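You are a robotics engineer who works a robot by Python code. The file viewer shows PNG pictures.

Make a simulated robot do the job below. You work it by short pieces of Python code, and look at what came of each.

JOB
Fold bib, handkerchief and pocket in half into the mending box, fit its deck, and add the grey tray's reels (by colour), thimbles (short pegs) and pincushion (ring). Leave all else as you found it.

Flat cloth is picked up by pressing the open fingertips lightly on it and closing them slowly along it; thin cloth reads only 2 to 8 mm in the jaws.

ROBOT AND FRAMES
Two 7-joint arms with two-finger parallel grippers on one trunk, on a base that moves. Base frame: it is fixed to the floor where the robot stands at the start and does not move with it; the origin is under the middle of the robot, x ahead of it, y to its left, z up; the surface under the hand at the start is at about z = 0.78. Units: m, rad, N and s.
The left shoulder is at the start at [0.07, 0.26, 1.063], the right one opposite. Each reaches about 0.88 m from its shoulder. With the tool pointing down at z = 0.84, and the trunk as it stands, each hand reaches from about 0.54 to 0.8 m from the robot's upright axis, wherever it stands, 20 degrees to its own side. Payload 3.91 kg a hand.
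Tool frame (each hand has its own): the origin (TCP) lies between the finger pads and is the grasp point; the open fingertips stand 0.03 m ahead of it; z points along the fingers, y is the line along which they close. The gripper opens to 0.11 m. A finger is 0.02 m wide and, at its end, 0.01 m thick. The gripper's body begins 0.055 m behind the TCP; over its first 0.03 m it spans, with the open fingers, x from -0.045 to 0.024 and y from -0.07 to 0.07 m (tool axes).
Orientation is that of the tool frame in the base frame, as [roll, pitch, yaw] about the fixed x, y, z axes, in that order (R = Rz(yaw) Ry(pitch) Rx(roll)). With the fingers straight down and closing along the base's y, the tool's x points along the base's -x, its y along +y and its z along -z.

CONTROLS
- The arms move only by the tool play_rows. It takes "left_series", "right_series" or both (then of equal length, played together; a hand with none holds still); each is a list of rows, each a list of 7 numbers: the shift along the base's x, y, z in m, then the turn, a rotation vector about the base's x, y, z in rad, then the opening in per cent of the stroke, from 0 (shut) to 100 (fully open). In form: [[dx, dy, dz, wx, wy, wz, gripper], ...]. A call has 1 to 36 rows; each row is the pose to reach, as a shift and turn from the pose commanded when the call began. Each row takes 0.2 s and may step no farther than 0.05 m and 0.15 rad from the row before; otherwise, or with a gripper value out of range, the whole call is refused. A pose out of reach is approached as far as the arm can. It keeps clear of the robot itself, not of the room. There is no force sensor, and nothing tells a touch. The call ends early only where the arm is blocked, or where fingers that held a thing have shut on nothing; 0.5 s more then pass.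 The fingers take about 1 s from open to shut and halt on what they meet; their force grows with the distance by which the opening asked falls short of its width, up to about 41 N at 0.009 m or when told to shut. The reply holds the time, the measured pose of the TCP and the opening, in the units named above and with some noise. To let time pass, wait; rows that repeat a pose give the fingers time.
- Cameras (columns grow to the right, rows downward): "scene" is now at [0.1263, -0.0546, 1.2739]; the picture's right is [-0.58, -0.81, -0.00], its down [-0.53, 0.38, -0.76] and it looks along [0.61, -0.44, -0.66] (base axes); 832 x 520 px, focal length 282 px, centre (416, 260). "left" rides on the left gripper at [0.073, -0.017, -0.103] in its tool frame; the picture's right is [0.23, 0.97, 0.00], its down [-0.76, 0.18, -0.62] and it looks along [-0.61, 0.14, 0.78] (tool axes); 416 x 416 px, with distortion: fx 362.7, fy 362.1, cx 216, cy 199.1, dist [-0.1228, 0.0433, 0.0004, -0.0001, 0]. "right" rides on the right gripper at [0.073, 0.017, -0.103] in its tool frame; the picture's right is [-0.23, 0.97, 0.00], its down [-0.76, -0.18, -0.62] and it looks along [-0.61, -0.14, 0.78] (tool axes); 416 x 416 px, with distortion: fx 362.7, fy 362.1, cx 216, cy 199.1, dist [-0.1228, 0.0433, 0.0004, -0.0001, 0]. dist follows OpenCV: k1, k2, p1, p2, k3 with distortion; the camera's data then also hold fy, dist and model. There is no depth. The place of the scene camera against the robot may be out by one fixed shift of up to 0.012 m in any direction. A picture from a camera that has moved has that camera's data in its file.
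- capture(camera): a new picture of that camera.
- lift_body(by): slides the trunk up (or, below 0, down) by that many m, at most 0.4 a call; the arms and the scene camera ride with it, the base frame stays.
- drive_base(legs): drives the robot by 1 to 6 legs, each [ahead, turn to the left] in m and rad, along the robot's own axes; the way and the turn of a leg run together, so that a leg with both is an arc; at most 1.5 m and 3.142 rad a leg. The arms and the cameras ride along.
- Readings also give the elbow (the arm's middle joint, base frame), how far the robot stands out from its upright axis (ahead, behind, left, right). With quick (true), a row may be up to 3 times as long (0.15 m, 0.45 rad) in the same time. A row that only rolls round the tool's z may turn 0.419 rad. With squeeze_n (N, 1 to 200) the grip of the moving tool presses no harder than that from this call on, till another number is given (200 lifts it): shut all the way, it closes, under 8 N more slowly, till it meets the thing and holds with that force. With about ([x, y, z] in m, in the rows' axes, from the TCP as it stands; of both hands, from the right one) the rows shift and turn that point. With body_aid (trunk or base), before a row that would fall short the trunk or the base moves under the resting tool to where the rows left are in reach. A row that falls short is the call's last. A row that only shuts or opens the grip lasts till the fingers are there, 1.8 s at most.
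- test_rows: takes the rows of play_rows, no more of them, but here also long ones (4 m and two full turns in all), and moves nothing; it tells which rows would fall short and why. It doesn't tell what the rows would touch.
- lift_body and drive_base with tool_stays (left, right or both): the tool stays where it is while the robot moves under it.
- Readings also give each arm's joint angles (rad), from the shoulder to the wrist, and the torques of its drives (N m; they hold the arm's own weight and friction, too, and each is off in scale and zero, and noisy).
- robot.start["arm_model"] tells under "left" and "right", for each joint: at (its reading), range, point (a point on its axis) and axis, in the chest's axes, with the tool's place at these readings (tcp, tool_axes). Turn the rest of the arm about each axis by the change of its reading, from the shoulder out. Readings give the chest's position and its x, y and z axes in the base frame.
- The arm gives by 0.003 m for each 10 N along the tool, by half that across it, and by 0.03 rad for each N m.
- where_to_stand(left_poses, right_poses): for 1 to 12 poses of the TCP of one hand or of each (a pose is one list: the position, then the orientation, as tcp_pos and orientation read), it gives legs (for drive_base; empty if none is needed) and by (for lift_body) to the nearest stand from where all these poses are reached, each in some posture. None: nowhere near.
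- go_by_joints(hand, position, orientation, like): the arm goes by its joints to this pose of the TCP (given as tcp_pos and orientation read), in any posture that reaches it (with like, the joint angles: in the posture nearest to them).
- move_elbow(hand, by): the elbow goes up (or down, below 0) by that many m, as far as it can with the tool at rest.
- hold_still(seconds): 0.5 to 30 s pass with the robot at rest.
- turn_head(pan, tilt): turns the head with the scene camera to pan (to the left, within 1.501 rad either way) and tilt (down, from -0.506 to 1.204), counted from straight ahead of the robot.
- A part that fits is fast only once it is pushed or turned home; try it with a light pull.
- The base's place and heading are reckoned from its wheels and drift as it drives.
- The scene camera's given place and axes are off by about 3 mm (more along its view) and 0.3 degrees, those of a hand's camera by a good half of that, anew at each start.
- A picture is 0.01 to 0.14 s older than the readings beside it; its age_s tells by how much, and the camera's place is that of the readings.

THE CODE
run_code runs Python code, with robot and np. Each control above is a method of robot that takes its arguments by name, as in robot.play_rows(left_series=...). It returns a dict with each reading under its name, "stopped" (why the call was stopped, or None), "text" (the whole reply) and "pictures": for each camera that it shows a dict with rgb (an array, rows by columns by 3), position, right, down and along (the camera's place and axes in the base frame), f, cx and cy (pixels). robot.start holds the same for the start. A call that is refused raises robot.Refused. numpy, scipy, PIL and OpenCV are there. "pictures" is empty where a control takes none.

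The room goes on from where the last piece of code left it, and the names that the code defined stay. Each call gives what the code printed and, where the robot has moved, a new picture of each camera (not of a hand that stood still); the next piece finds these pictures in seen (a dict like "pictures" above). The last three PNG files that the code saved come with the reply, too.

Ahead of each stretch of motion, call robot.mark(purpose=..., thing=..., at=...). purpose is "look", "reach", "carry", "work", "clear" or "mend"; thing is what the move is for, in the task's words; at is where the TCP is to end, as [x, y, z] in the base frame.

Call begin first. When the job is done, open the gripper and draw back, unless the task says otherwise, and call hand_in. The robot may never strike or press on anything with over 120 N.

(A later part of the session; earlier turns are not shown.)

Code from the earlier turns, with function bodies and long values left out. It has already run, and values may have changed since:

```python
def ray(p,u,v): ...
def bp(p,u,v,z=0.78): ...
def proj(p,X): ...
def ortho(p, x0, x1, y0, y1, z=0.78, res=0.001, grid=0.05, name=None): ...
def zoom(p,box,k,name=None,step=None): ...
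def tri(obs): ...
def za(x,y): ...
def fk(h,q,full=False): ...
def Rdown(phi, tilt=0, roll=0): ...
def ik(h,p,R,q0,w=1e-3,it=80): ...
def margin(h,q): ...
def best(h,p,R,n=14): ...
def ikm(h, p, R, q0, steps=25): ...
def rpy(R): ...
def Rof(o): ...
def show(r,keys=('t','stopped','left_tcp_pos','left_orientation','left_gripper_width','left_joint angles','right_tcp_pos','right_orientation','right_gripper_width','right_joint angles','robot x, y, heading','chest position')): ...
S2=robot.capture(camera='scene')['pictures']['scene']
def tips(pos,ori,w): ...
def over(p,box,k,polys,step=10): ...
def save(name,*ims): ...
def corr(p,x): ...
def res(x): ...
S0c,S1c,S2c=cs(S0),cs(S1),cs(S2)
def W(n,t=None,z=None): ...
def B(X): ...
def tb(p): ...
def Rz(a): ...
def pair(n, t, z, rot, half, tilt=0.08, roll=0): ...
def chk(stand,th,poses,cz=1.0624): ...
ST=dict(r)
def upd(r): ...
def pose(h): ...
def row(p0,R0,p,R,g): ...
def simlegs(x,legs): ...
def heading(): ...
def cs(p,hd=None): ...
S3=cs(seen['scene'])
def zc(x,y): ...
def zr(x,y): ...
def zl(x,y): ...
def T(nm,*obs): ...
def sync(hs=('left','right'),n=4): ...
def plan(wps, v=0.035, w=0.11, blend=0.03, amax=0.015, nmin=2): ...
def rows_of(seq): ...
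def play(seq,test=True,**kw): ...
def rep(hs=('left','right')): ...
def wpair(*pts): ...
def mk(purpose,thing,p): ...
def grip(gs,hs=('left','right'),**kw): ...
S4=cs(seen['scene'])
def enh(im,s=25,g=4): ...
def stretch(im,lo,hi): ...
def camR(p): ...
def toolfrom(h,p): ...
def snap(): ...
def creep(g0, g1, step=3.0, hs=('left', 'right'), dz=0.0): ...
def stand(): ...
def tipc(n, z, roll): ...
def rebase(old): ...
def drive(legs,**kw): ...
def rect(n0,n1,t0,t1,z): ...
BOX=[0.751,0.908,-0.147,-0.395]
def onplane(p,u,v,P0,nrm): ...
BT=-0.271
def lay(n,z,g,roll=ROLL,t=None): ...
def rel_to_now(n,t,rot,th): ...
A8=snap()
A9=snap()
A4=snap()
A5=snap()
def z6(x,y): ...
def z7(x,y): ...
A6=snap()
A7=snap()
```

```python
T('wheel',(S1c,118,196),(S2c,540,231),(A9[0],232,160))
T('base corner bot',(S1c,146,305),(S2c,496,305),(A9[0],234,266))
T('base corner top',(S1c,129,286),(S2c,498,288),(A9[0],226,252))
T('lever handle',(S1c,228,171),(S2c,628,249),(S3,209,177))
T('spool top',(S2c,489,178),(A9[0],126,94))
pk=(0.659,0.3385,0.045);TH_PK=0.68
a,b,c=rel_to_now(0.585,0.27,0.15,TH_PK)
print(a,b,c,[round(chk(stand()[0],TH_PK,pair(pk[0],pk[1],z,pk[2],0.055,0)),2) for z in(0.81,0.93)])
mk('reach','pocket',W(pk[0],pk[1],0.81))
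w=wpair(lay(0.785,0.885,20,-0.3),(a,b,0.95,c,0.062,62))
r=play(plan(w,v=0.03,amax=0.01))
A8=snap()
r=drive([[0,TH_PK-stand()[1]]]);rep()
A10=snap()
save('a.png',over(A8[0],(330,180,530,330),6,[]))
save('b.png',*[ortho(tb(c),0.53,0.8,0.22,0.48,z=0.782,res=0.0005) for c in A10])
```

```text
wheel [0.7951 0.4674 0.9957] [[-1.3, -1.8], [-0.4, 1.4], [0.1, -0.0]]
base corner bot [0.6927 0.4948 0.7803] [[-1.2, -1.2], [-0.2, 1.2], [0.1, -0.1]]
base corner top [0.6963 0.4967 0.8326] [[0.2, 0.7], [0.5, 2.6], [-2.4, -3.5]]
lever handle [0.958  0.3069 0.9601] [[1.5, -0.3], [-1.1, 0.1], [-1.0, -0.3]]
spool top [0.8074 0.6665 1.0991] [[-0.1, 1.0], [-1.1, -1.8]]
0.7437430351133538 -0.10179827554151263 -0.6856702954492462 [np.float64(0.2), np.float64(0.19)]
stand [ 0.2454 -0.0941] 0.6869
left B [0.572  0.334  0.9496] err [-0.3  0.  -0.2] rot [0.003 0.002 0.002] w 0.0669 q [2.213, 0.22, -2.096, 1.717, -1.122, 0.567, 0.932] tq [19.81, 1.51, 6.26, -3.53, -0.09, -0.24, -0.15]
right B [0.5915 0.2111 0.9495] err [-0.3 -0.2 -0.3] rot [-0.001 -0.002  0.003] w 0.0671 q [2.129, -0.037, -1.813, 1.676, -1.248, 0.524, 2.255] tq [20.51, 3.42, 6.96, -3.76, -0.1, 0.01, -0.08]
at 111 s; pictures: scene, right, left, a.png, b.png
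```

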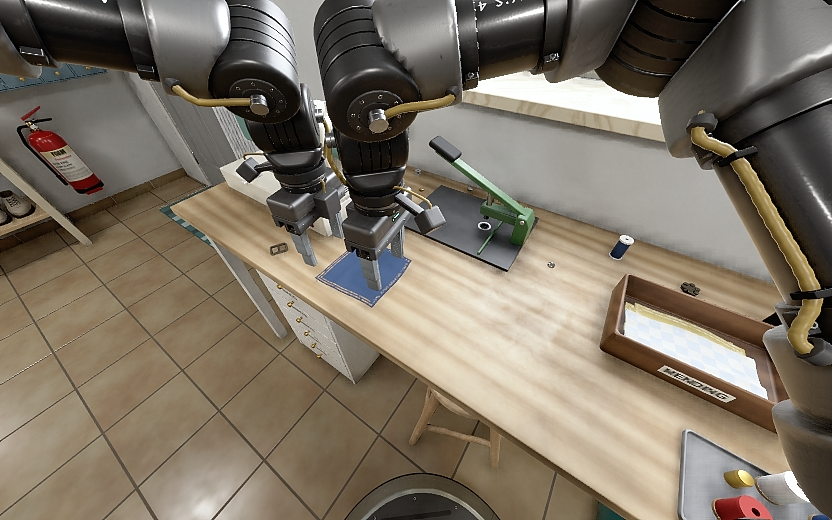

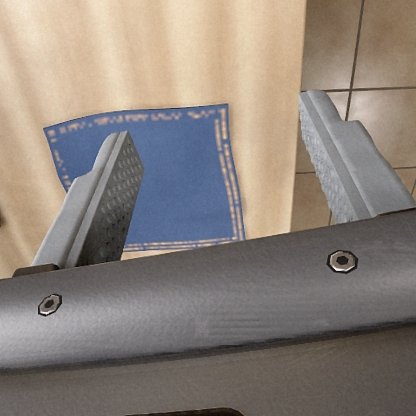

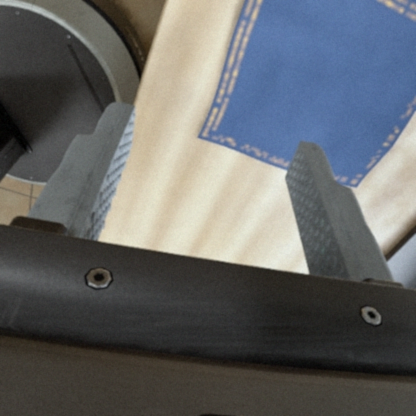

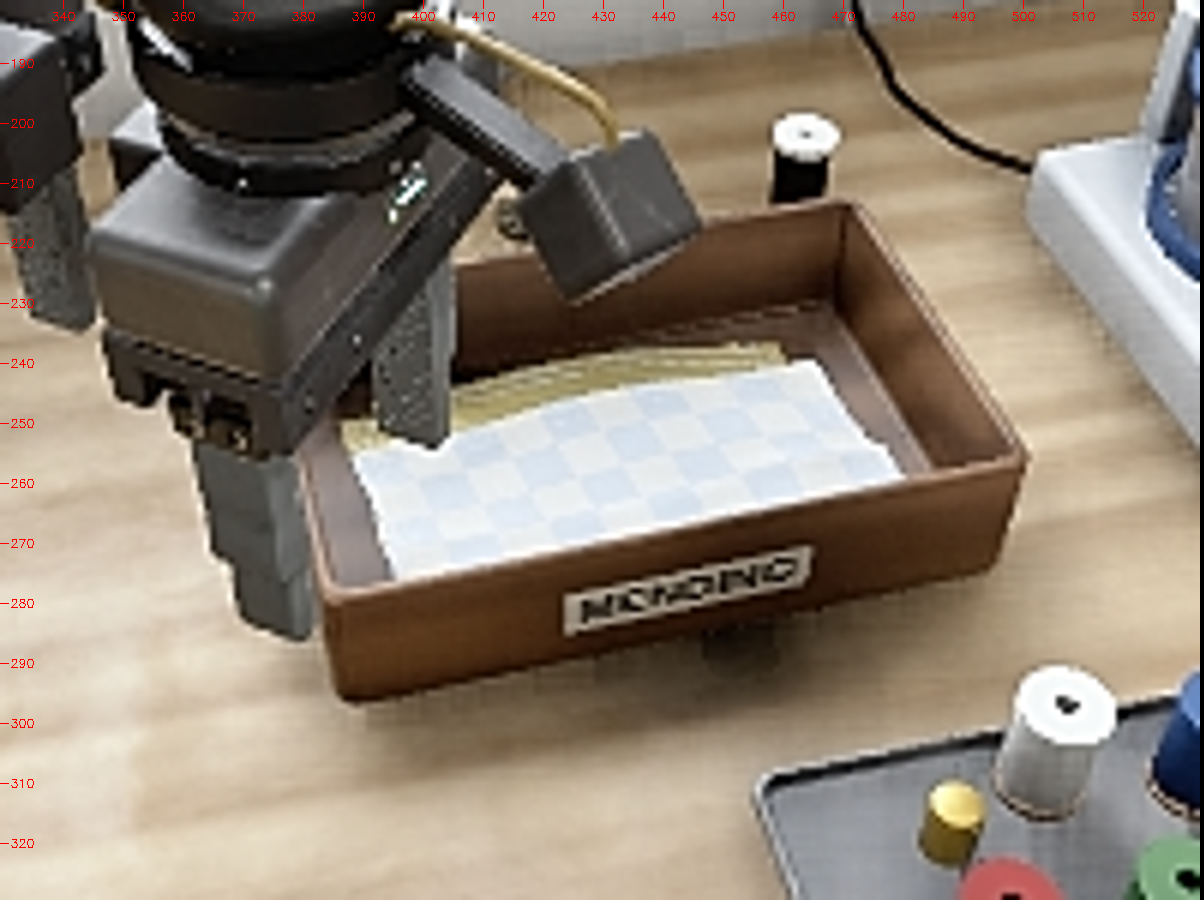

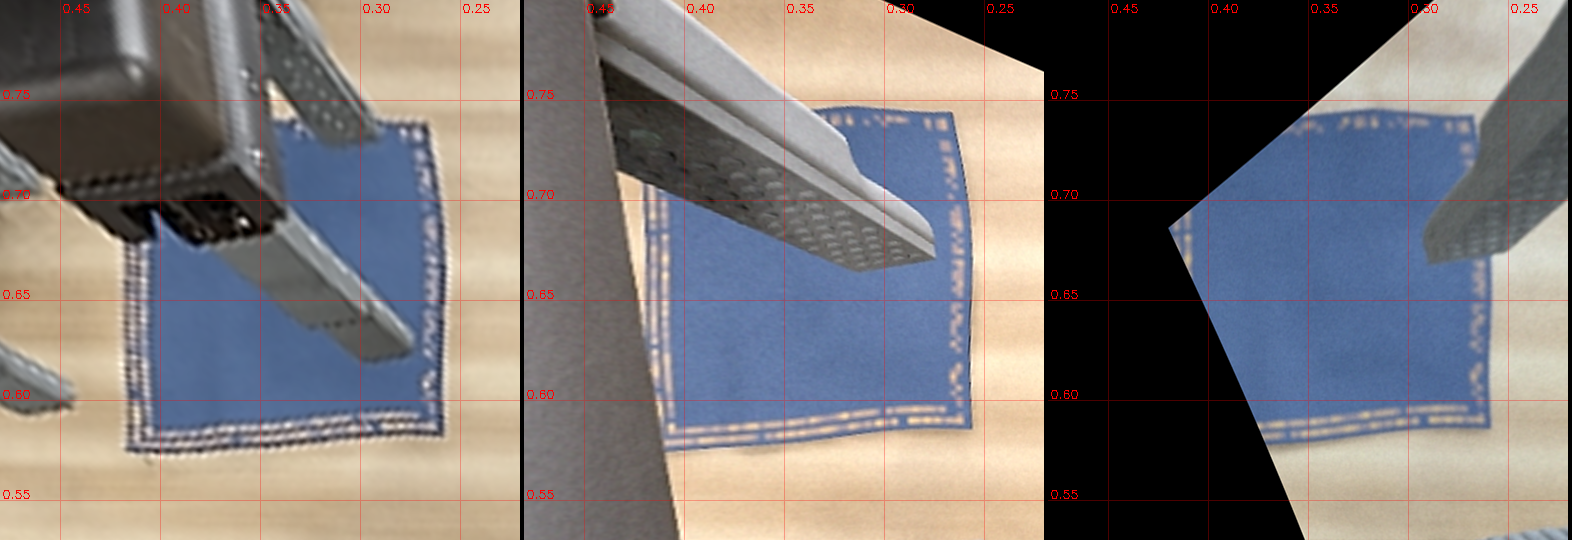

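```python
cn,ct,rot,half=0.660,0.339,0.06,0.055
mk('reach','pocket',W(cn,ct,0.8095))
s1=plan(wpair((cn,ct,0.87,rot,half,60),(cn,ct,0.8095,rot,half,60)),v=0.025,amax=0.004,blend=0.02)
r=play(s1);rep()
mk('work','pocket',W(cn,ct,0.8095))
r=grip([55,50,45,40,35]);rep();print(r['t'])
A1=snap()
save('b.png',*[ortho(tb(c),0.53,0.8,0.22,0.48,z=0.782,res=0.0005) for c in A1])
```

```text
left B [0.657  0.3936 0.8115] err [ 0.3 -0.3  2. ] rot [ 0.005 -0.002  0.001] w 0.0638 q [1.972, -0.024, -2.522, 1.272, -0.719, 0.634, 0.757] tq [21.34, 1.31, 3.28, -3.65, -0.1, -0.07, -0.16]
right B [0.6631 0.2838 0.8114] err [-0.2 -0.3  1.9] rot [-0.002 -0.001  0.003] w 0.064 q [1.862, -0.195, -2.121, 1.208, -1.093, 0.475, 2.063] tq [21.97, 2.0, 4.61, -3.04, -0.1, -0.1, -0.09]
left B [0.6571 0.393  0.8115] err [ 0.3 -0.9  2. ] rot [ 0.004 -0.003  0.001] w 0.0384 q [1.972, -0.023, -2.519, 1.276, -0.721, 0.628, 0.761] tq [20.89, 1.13, 3.41, -3.87, 0.04, -0.23, -0.13]
right B [0.6627 0.2835 0.8114] err [-0.6 -0.6  1.9] rot [ 0.003 -0.001  0.003] w 0.0386 q [1.862, -0.188, -2.114, 1.216, -1.089, 0.468, 2.066] tq [22.46, 1.96, 4.88, -3.3, -0.06, -0.13, -0.1]
126.5
at 127 s; pictures: scene, right, left, b.png
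```

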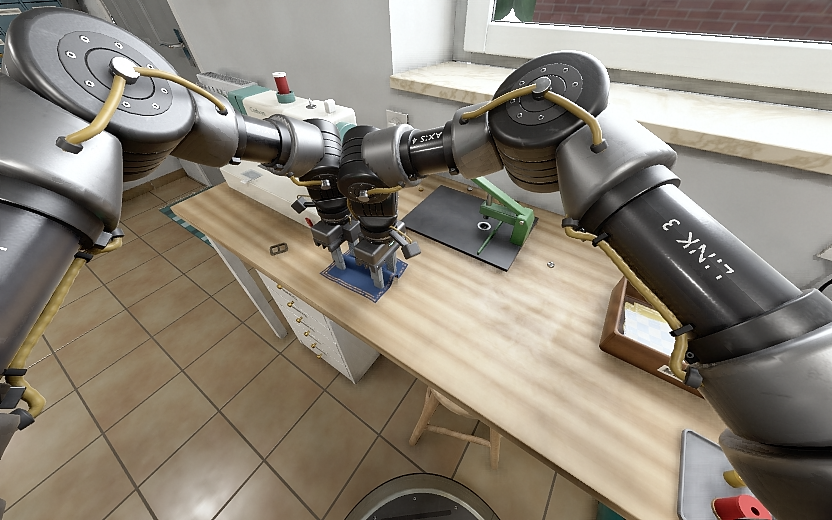

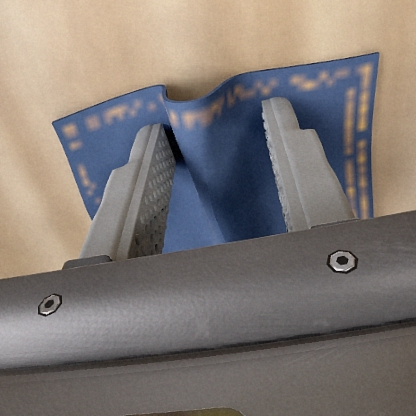

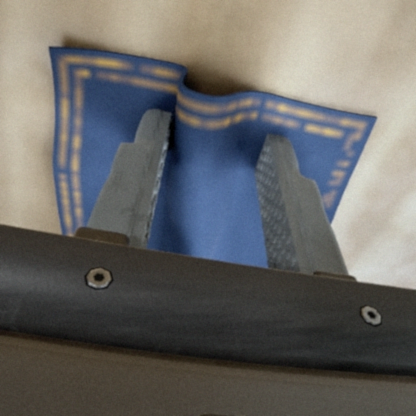

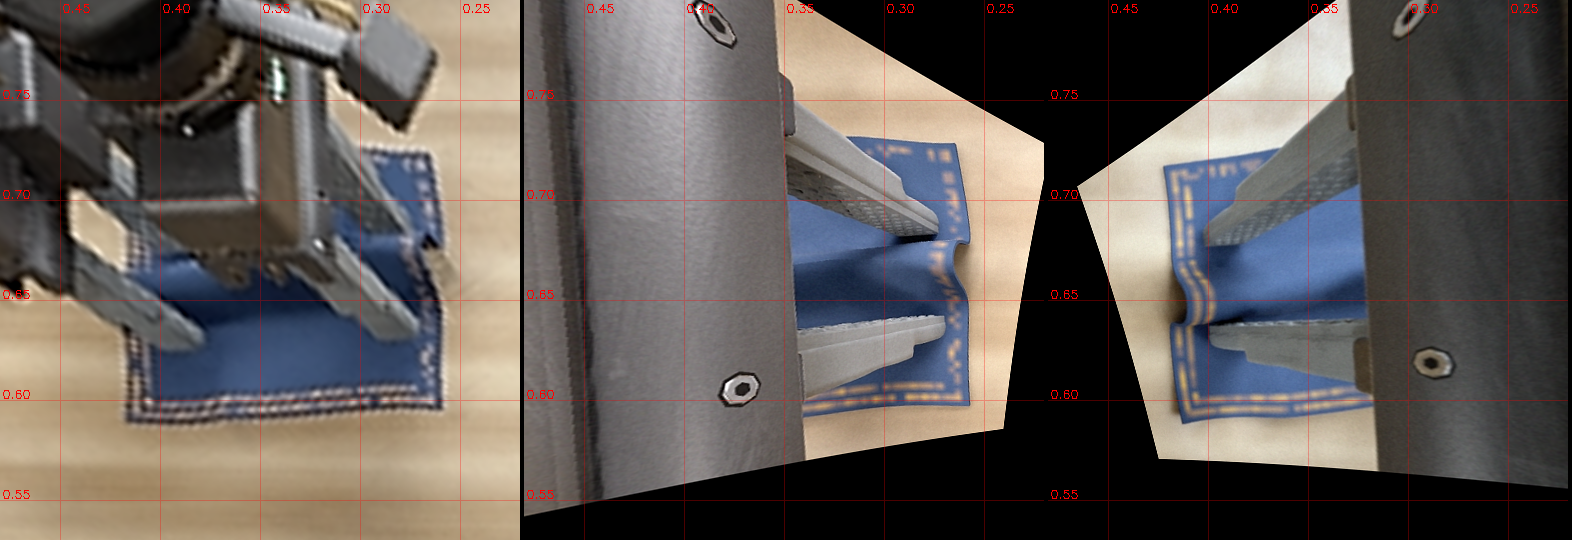

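```python
r=grip([29,22,15,0]);rep()
A2=snap()
save('b.png',*[ortho(tb(c),0.53,0.8,0.22,0.48,z=0.782,res=0.0005) for c in A2])
if min(ST['left_gripper_width'],ST['right_gripper_width'])>0.0008:
    mk('carry','pocket',W(0.635,0.25,0.955))
    r=play(plan(wpair((cn,ct,0.885,rot,half,0),(0.635,0.25,0.955,0.4,half,0)),v=0.018,amax=0.006,blend=0.03));rep()
    A3=snap()
    zoom(A3[0],(290,190,490,340),6,'a.png',20);
```

```text
left B [0.6565 0.393  0.8115] err [-0.2 -0.9  2. ] rot [ 0.002 -0.002 -0.001] w 0.0025 q [1.972, -0.021, -2.517, 1.279, -0.721, 0.628, 0.757] tq [20.95, 1.45, 3.34, -3.73, 0.03, -0.25, -0.13]
right B [0.6633 0.2834 0.8115] err [-0.  -0.7  2. ] rot [ 0.006 -0.006  0.003] w 0.0027 q [1.862, -0.187, -2.112, 1.222, -1.089, 0.461, 2.068] tq [22.07, 2.0, 4.98, -2.57, -0.14, -0.01, -0.09]
left B [0.6137 0.2999 0.9548] err [ 0.1 -0.7 -0.2] rot [ 0.004 -0.    -0.002] w 0.0025 q [2.21, 0.084, -2.1, 1.587, -1.096, 0.628, 1.196] tq [19.3, 2.66, 5.49, -4.25, -0.17, -0.1, -0.15]
right B [0.6563 0.1989 0.9545] err [-0.1 -0.5 -0.5] rot [-0.002 -0.002  0.003] w 0.0027 q [2.189, 0.04, -1.984, 1.639, -1.145, 0.59, 1.88] tq [21.37, 2.61, 6.09, -4.21, -0.14, 0.0, -0.14]
at 132 s; pictures: scene, right, left, b.png, a.png
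```

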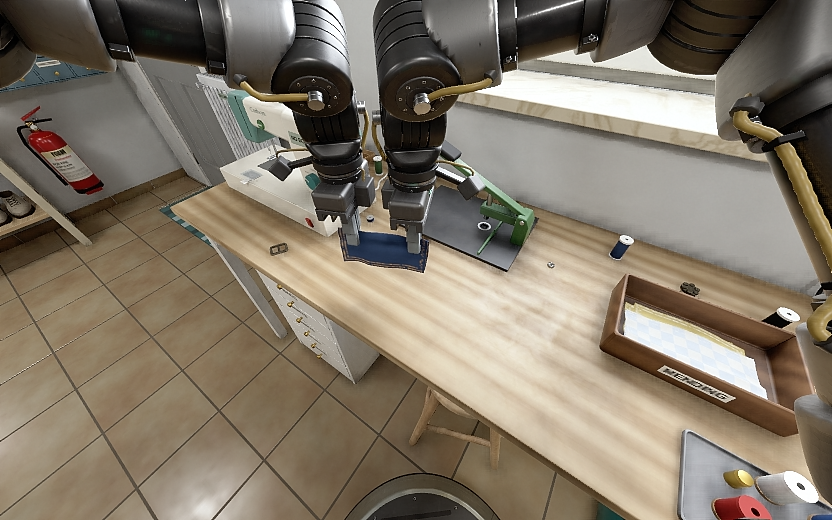

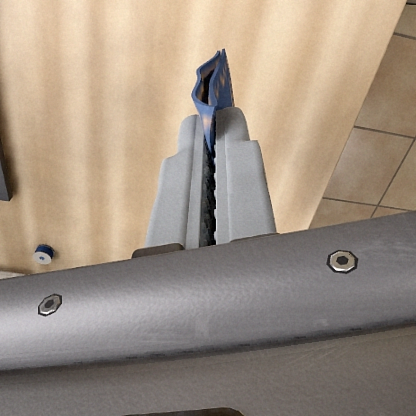

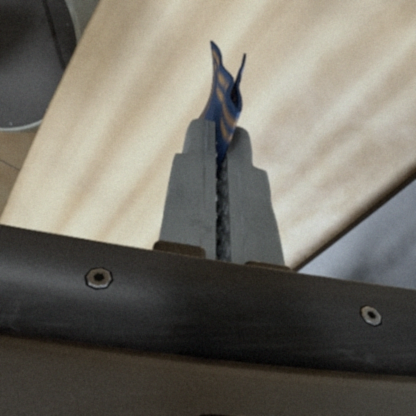

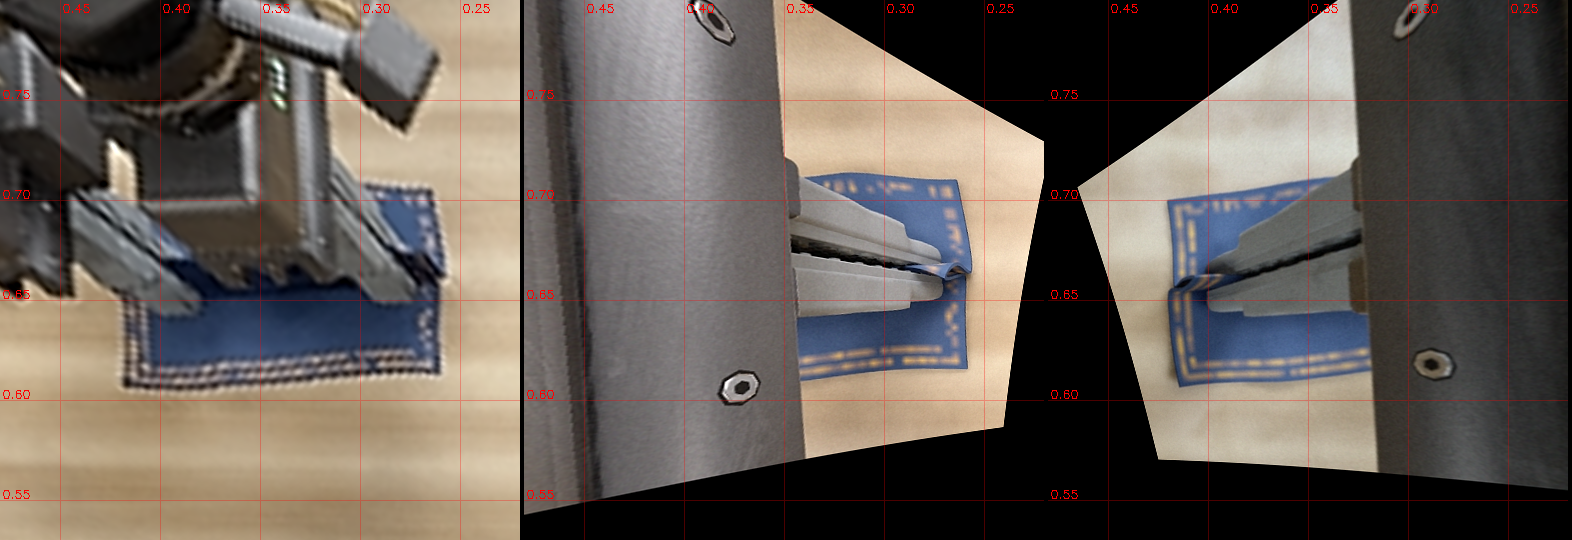

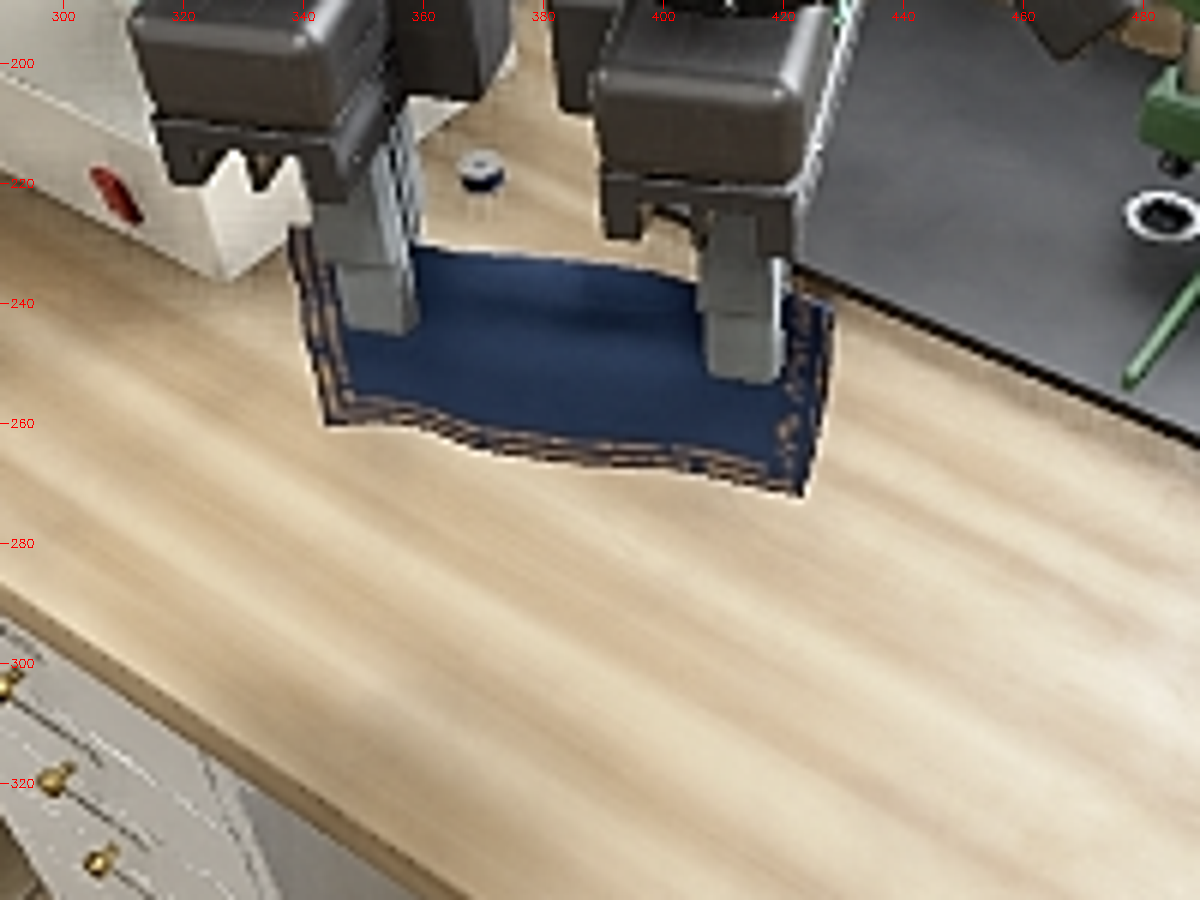

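```python
mk('carry','pocket',W(0.85,BT,0.90))
r=drive([[0,-0.18-stand()[1]]])
A4=snap()
r=play(plan(wpair(lay(0.81,0.925,0,-0.25),lay(0.866,0.905,0),lay(0.870,0.868,0)),v=0.02,amax=0.006,blend=0.025));rep()
A5=snap()
save('a.png',over(A5[0],(330,180,530,330),6,[rect(*BOX,0.84)]))
save('b.png',*[ortho(tb(c),0.73,0.93,-0.41,-0.13,z=0.80,res=0.0005) for c in A5])
save('c.png',*[ortho(tb(c),0.73,0.93,-0.41,-0.13,z=0.80,res=0.0005) for c in A4])
```

```text
stand [ 0.246  -0.0939] -0.176
left B [ 0.8584 -0.2166  0.8954] err [ 0.1 -0.6 -0.2] rot [0.001 0.002 0.   ] w 0.0025 q [2.039, -0.192, -2.145, 1.299, -1.086, 0.218, 1.677] tq [21.53, 5.31, 4.93, -4.11, -0.27, -0.57, -0.14]
right B [ 0.8576 -0.3265  0.8957] err [-0.7 -0.5  0.1] rot [-0.004  0.004 -0.003] w 0.0027 q [2.073, 0.208, -2.208, 1.581, -0.895, 0.113, 1.216] tq [24.6, 1.19, 6.37, -4.0, 0.1, -0.32, -0.11]
at 139 s; pictures: scene, right, left, a.png, b.png, c.png
```

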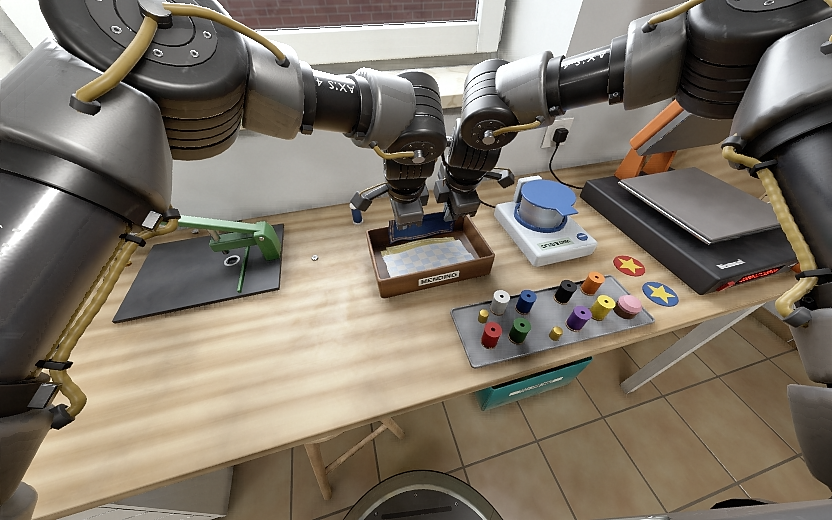

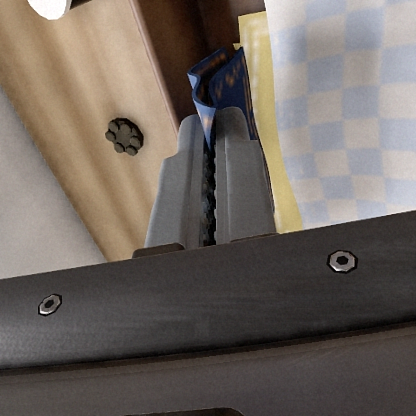

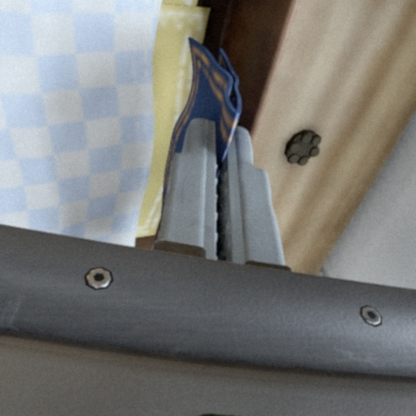

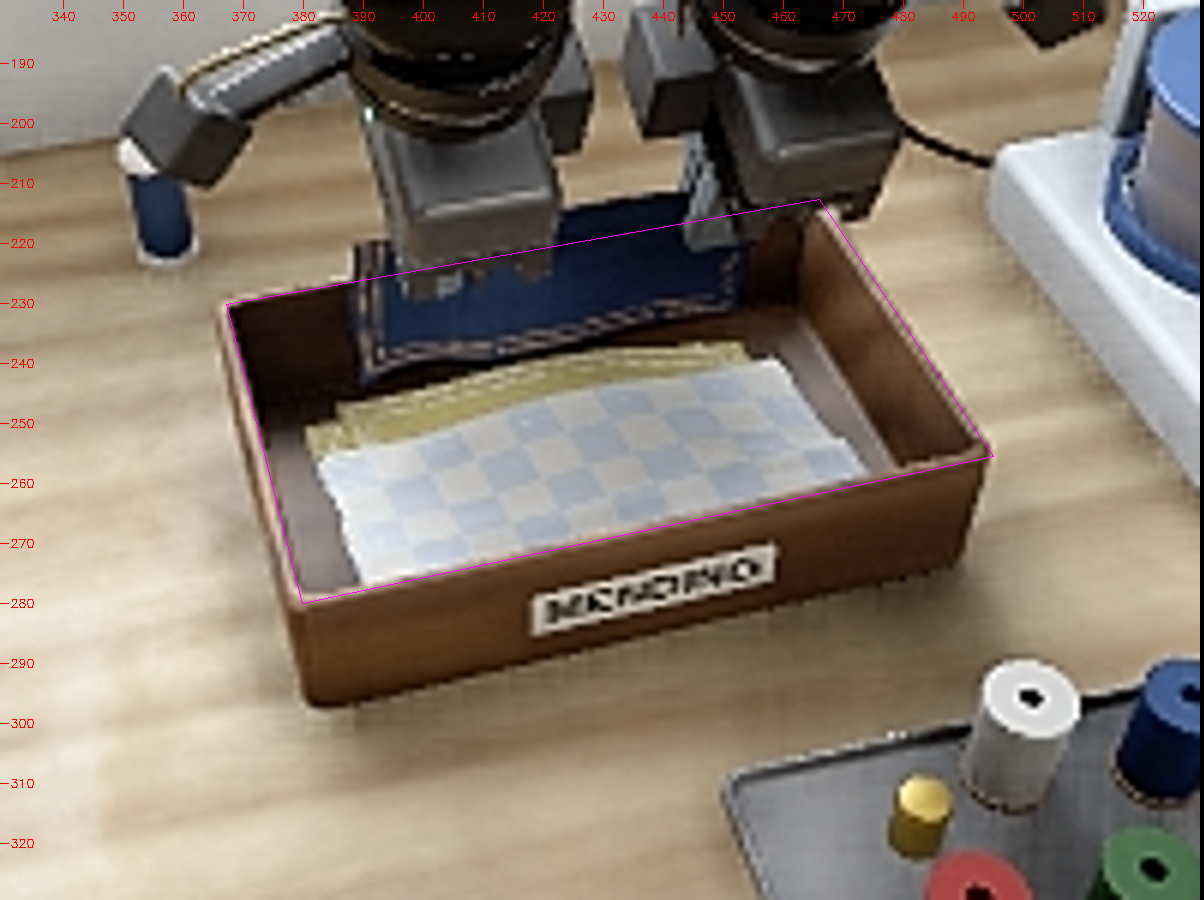

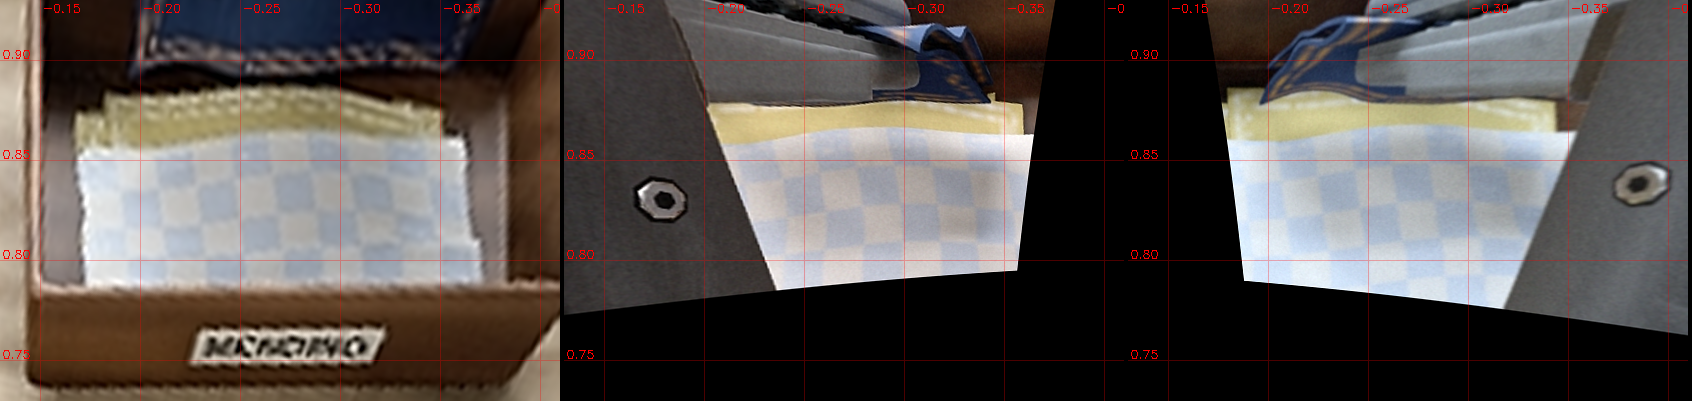

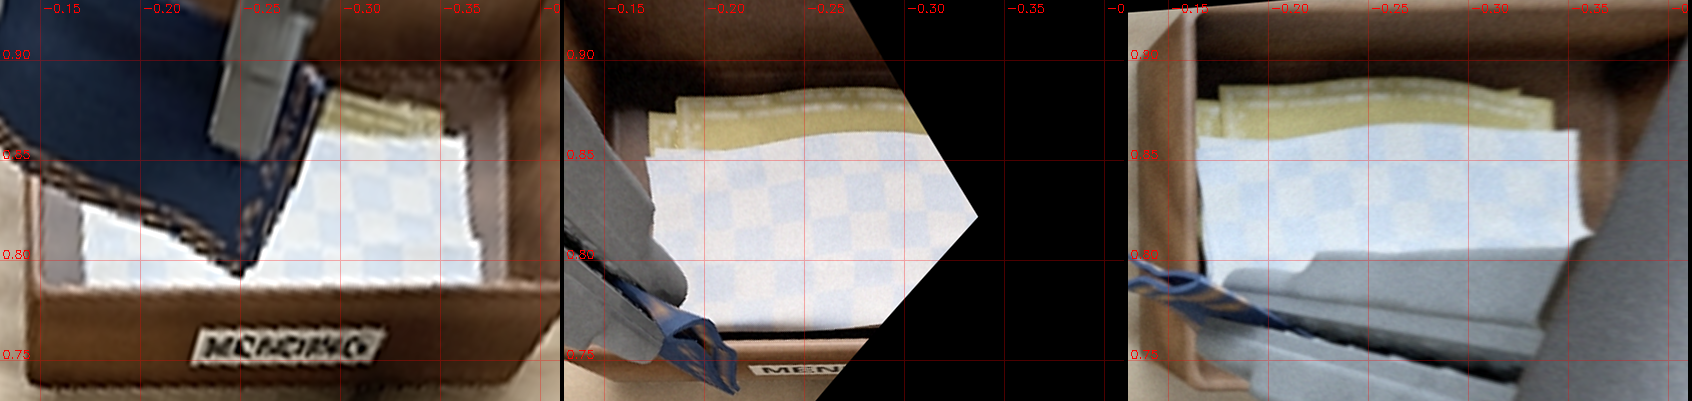

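```python
mk('work','pocket',W(0.823,BT,0.834))
r=play(plan(wpair(lay(0.870,0.842,0),lay(0.851,0.824,0),lay(0.835,0.805,0)),v=0.008,amax=0.004,blend=0.008));rep()
A6=snap()
mk('clear','pocket',W(0.785,BT,0.875))
r=grip([20])
r=play(plan(wpair(lay(0.822,0.809,20),lay(0.808,0.822,20),lay(0.798,0.848,20)),v=0.006,amax=0.004,blend=0.004));rep()
A7=snap()
save('a.png',over(A7[0],(330,180,530,330),6,[]))
save('b.png',*[zoom(c,(0,0,416,280),2) for c in A6[1:]])
```

```text
left B [ 0.823  -0.2168  0.8323] err [-0.3 -0.8 -0.3] rot [0.003 0.002 0.   ] w 0.0025 q [1.958, -0.201, -2.159, 1.443, -1.056, 0.072, 1.822] tq [20.66, 4.65, 5.44, -3.2, -0.23, -0.68, -0.11]
right B [ 0.823  -0.3263  0.8322] err [-0.3 -0.3 -0.4] rot [-0.004  0.004 -0.003] w 0.0027 q [1.963, 0.257, -2.18, 1.728, -0.906, -0.084, 1.276] tq [23.63, 0.54, 7.22, -3.21, 0.31, -0.38, -0.16]
left B [ 0.7862 -0.2165  0.8752] err [-0.1 -0.5 -0.4] rot [0.003 0.002 0.   ] w 0.0215 q [2.054, -0.183, -2.059, 1.58, -1.134, 0.098, 1.918] tq [19.67, 5.39, 5.6, -3.27, -0.34, -0.53, -0.18]
right B [ 0.7857 -0.3264  0.8757] err [-0.6 -0.4  0.1] rot [ 0.003 -0.003 -0.003] w 0.0217 q [2.079, 0.309, -2.147, 1.901, -0.953, -0.063, 1.381] tq [21.99, 0.34, 6.84, -3.27, 0.26, -0.36, -0.14]
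at 145 s; pictures: scene, right, left, a.png, b.png
```

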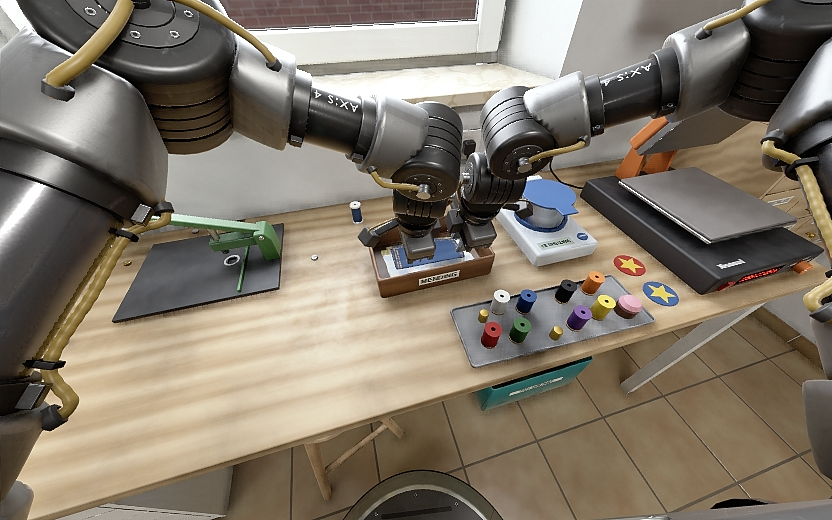

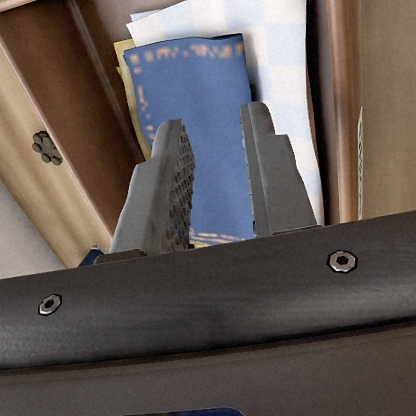

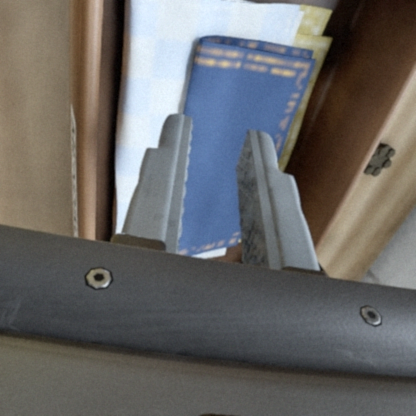

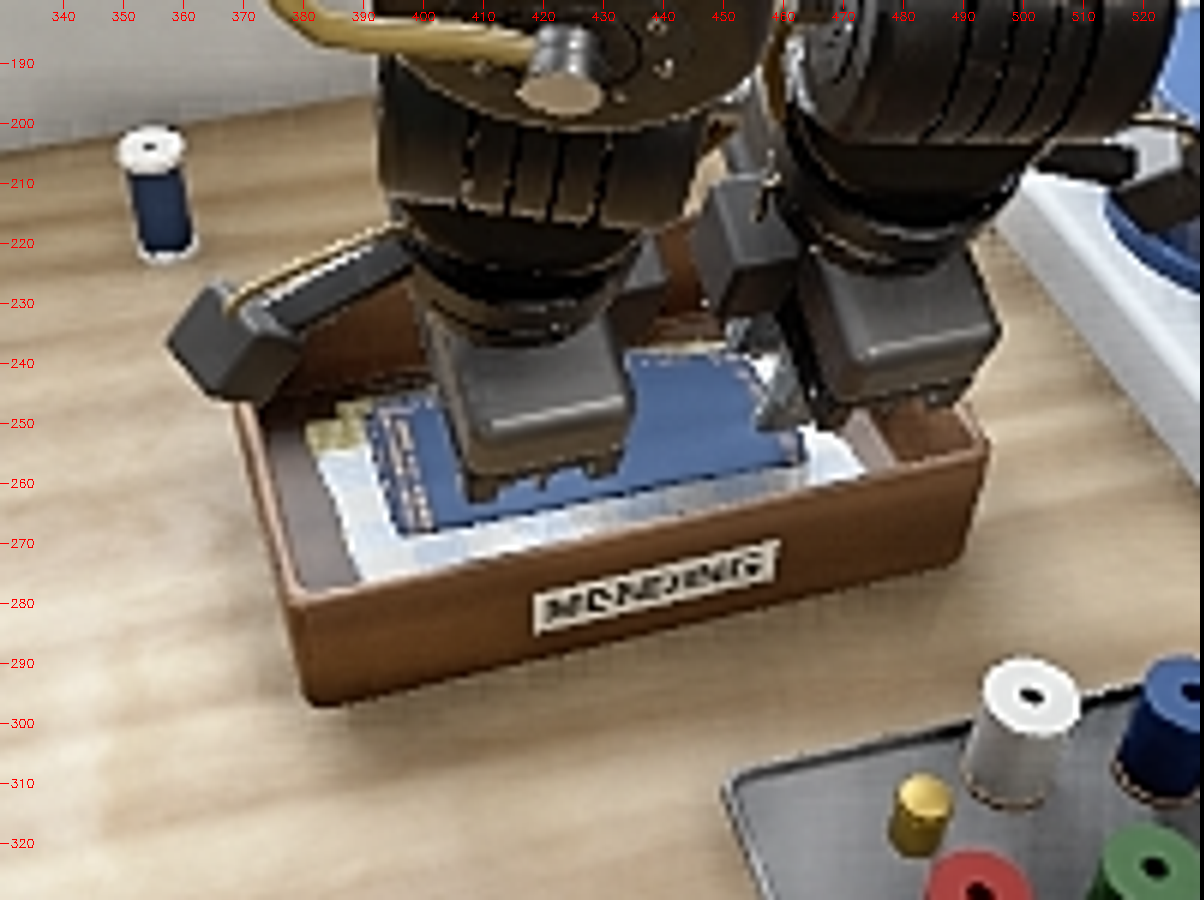

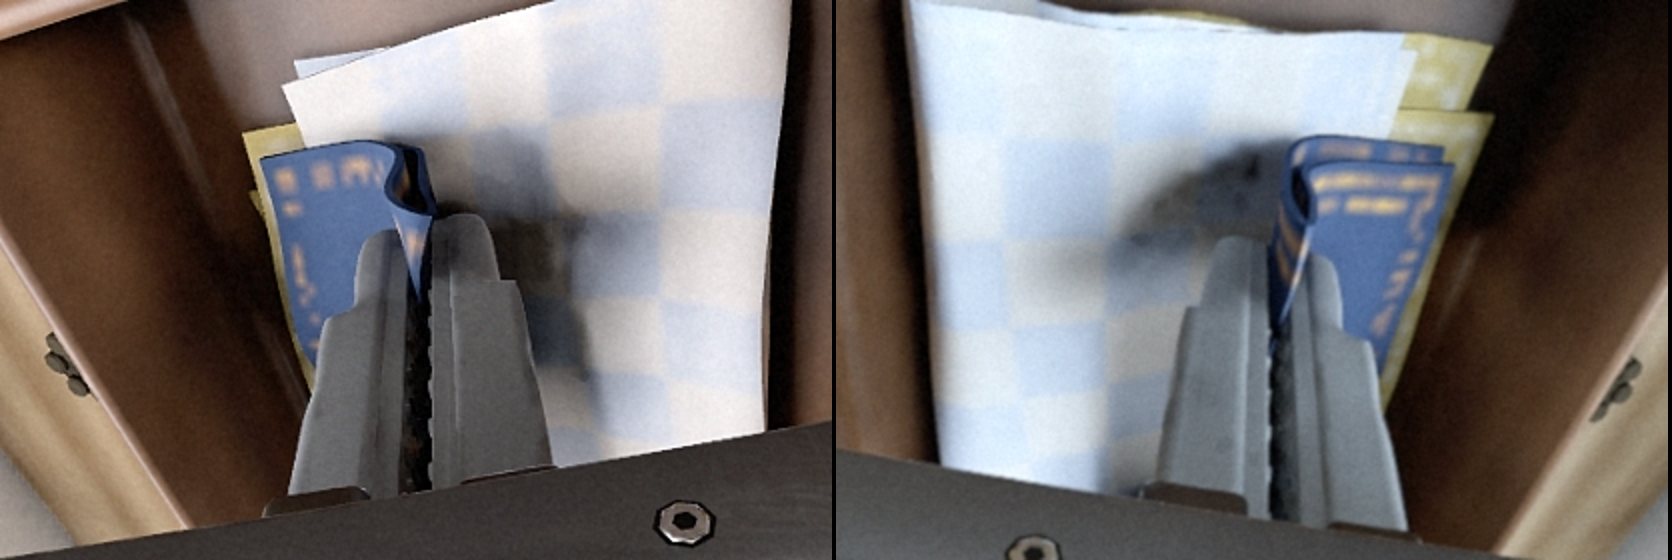

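```python
save('a.png',zoom(S4,(70,185,170,255),12,None,10))
save('b.png',zoom(S2,(445,210,495,250),16,None,10),zoom(A9[0],(215,140,295,200),10,None,10))
save('c.png',zoom(A9[0],(0,80,300,320),5,None,20))
```

```text
at 145 s; pictures: a.png, b.png, c.png
```

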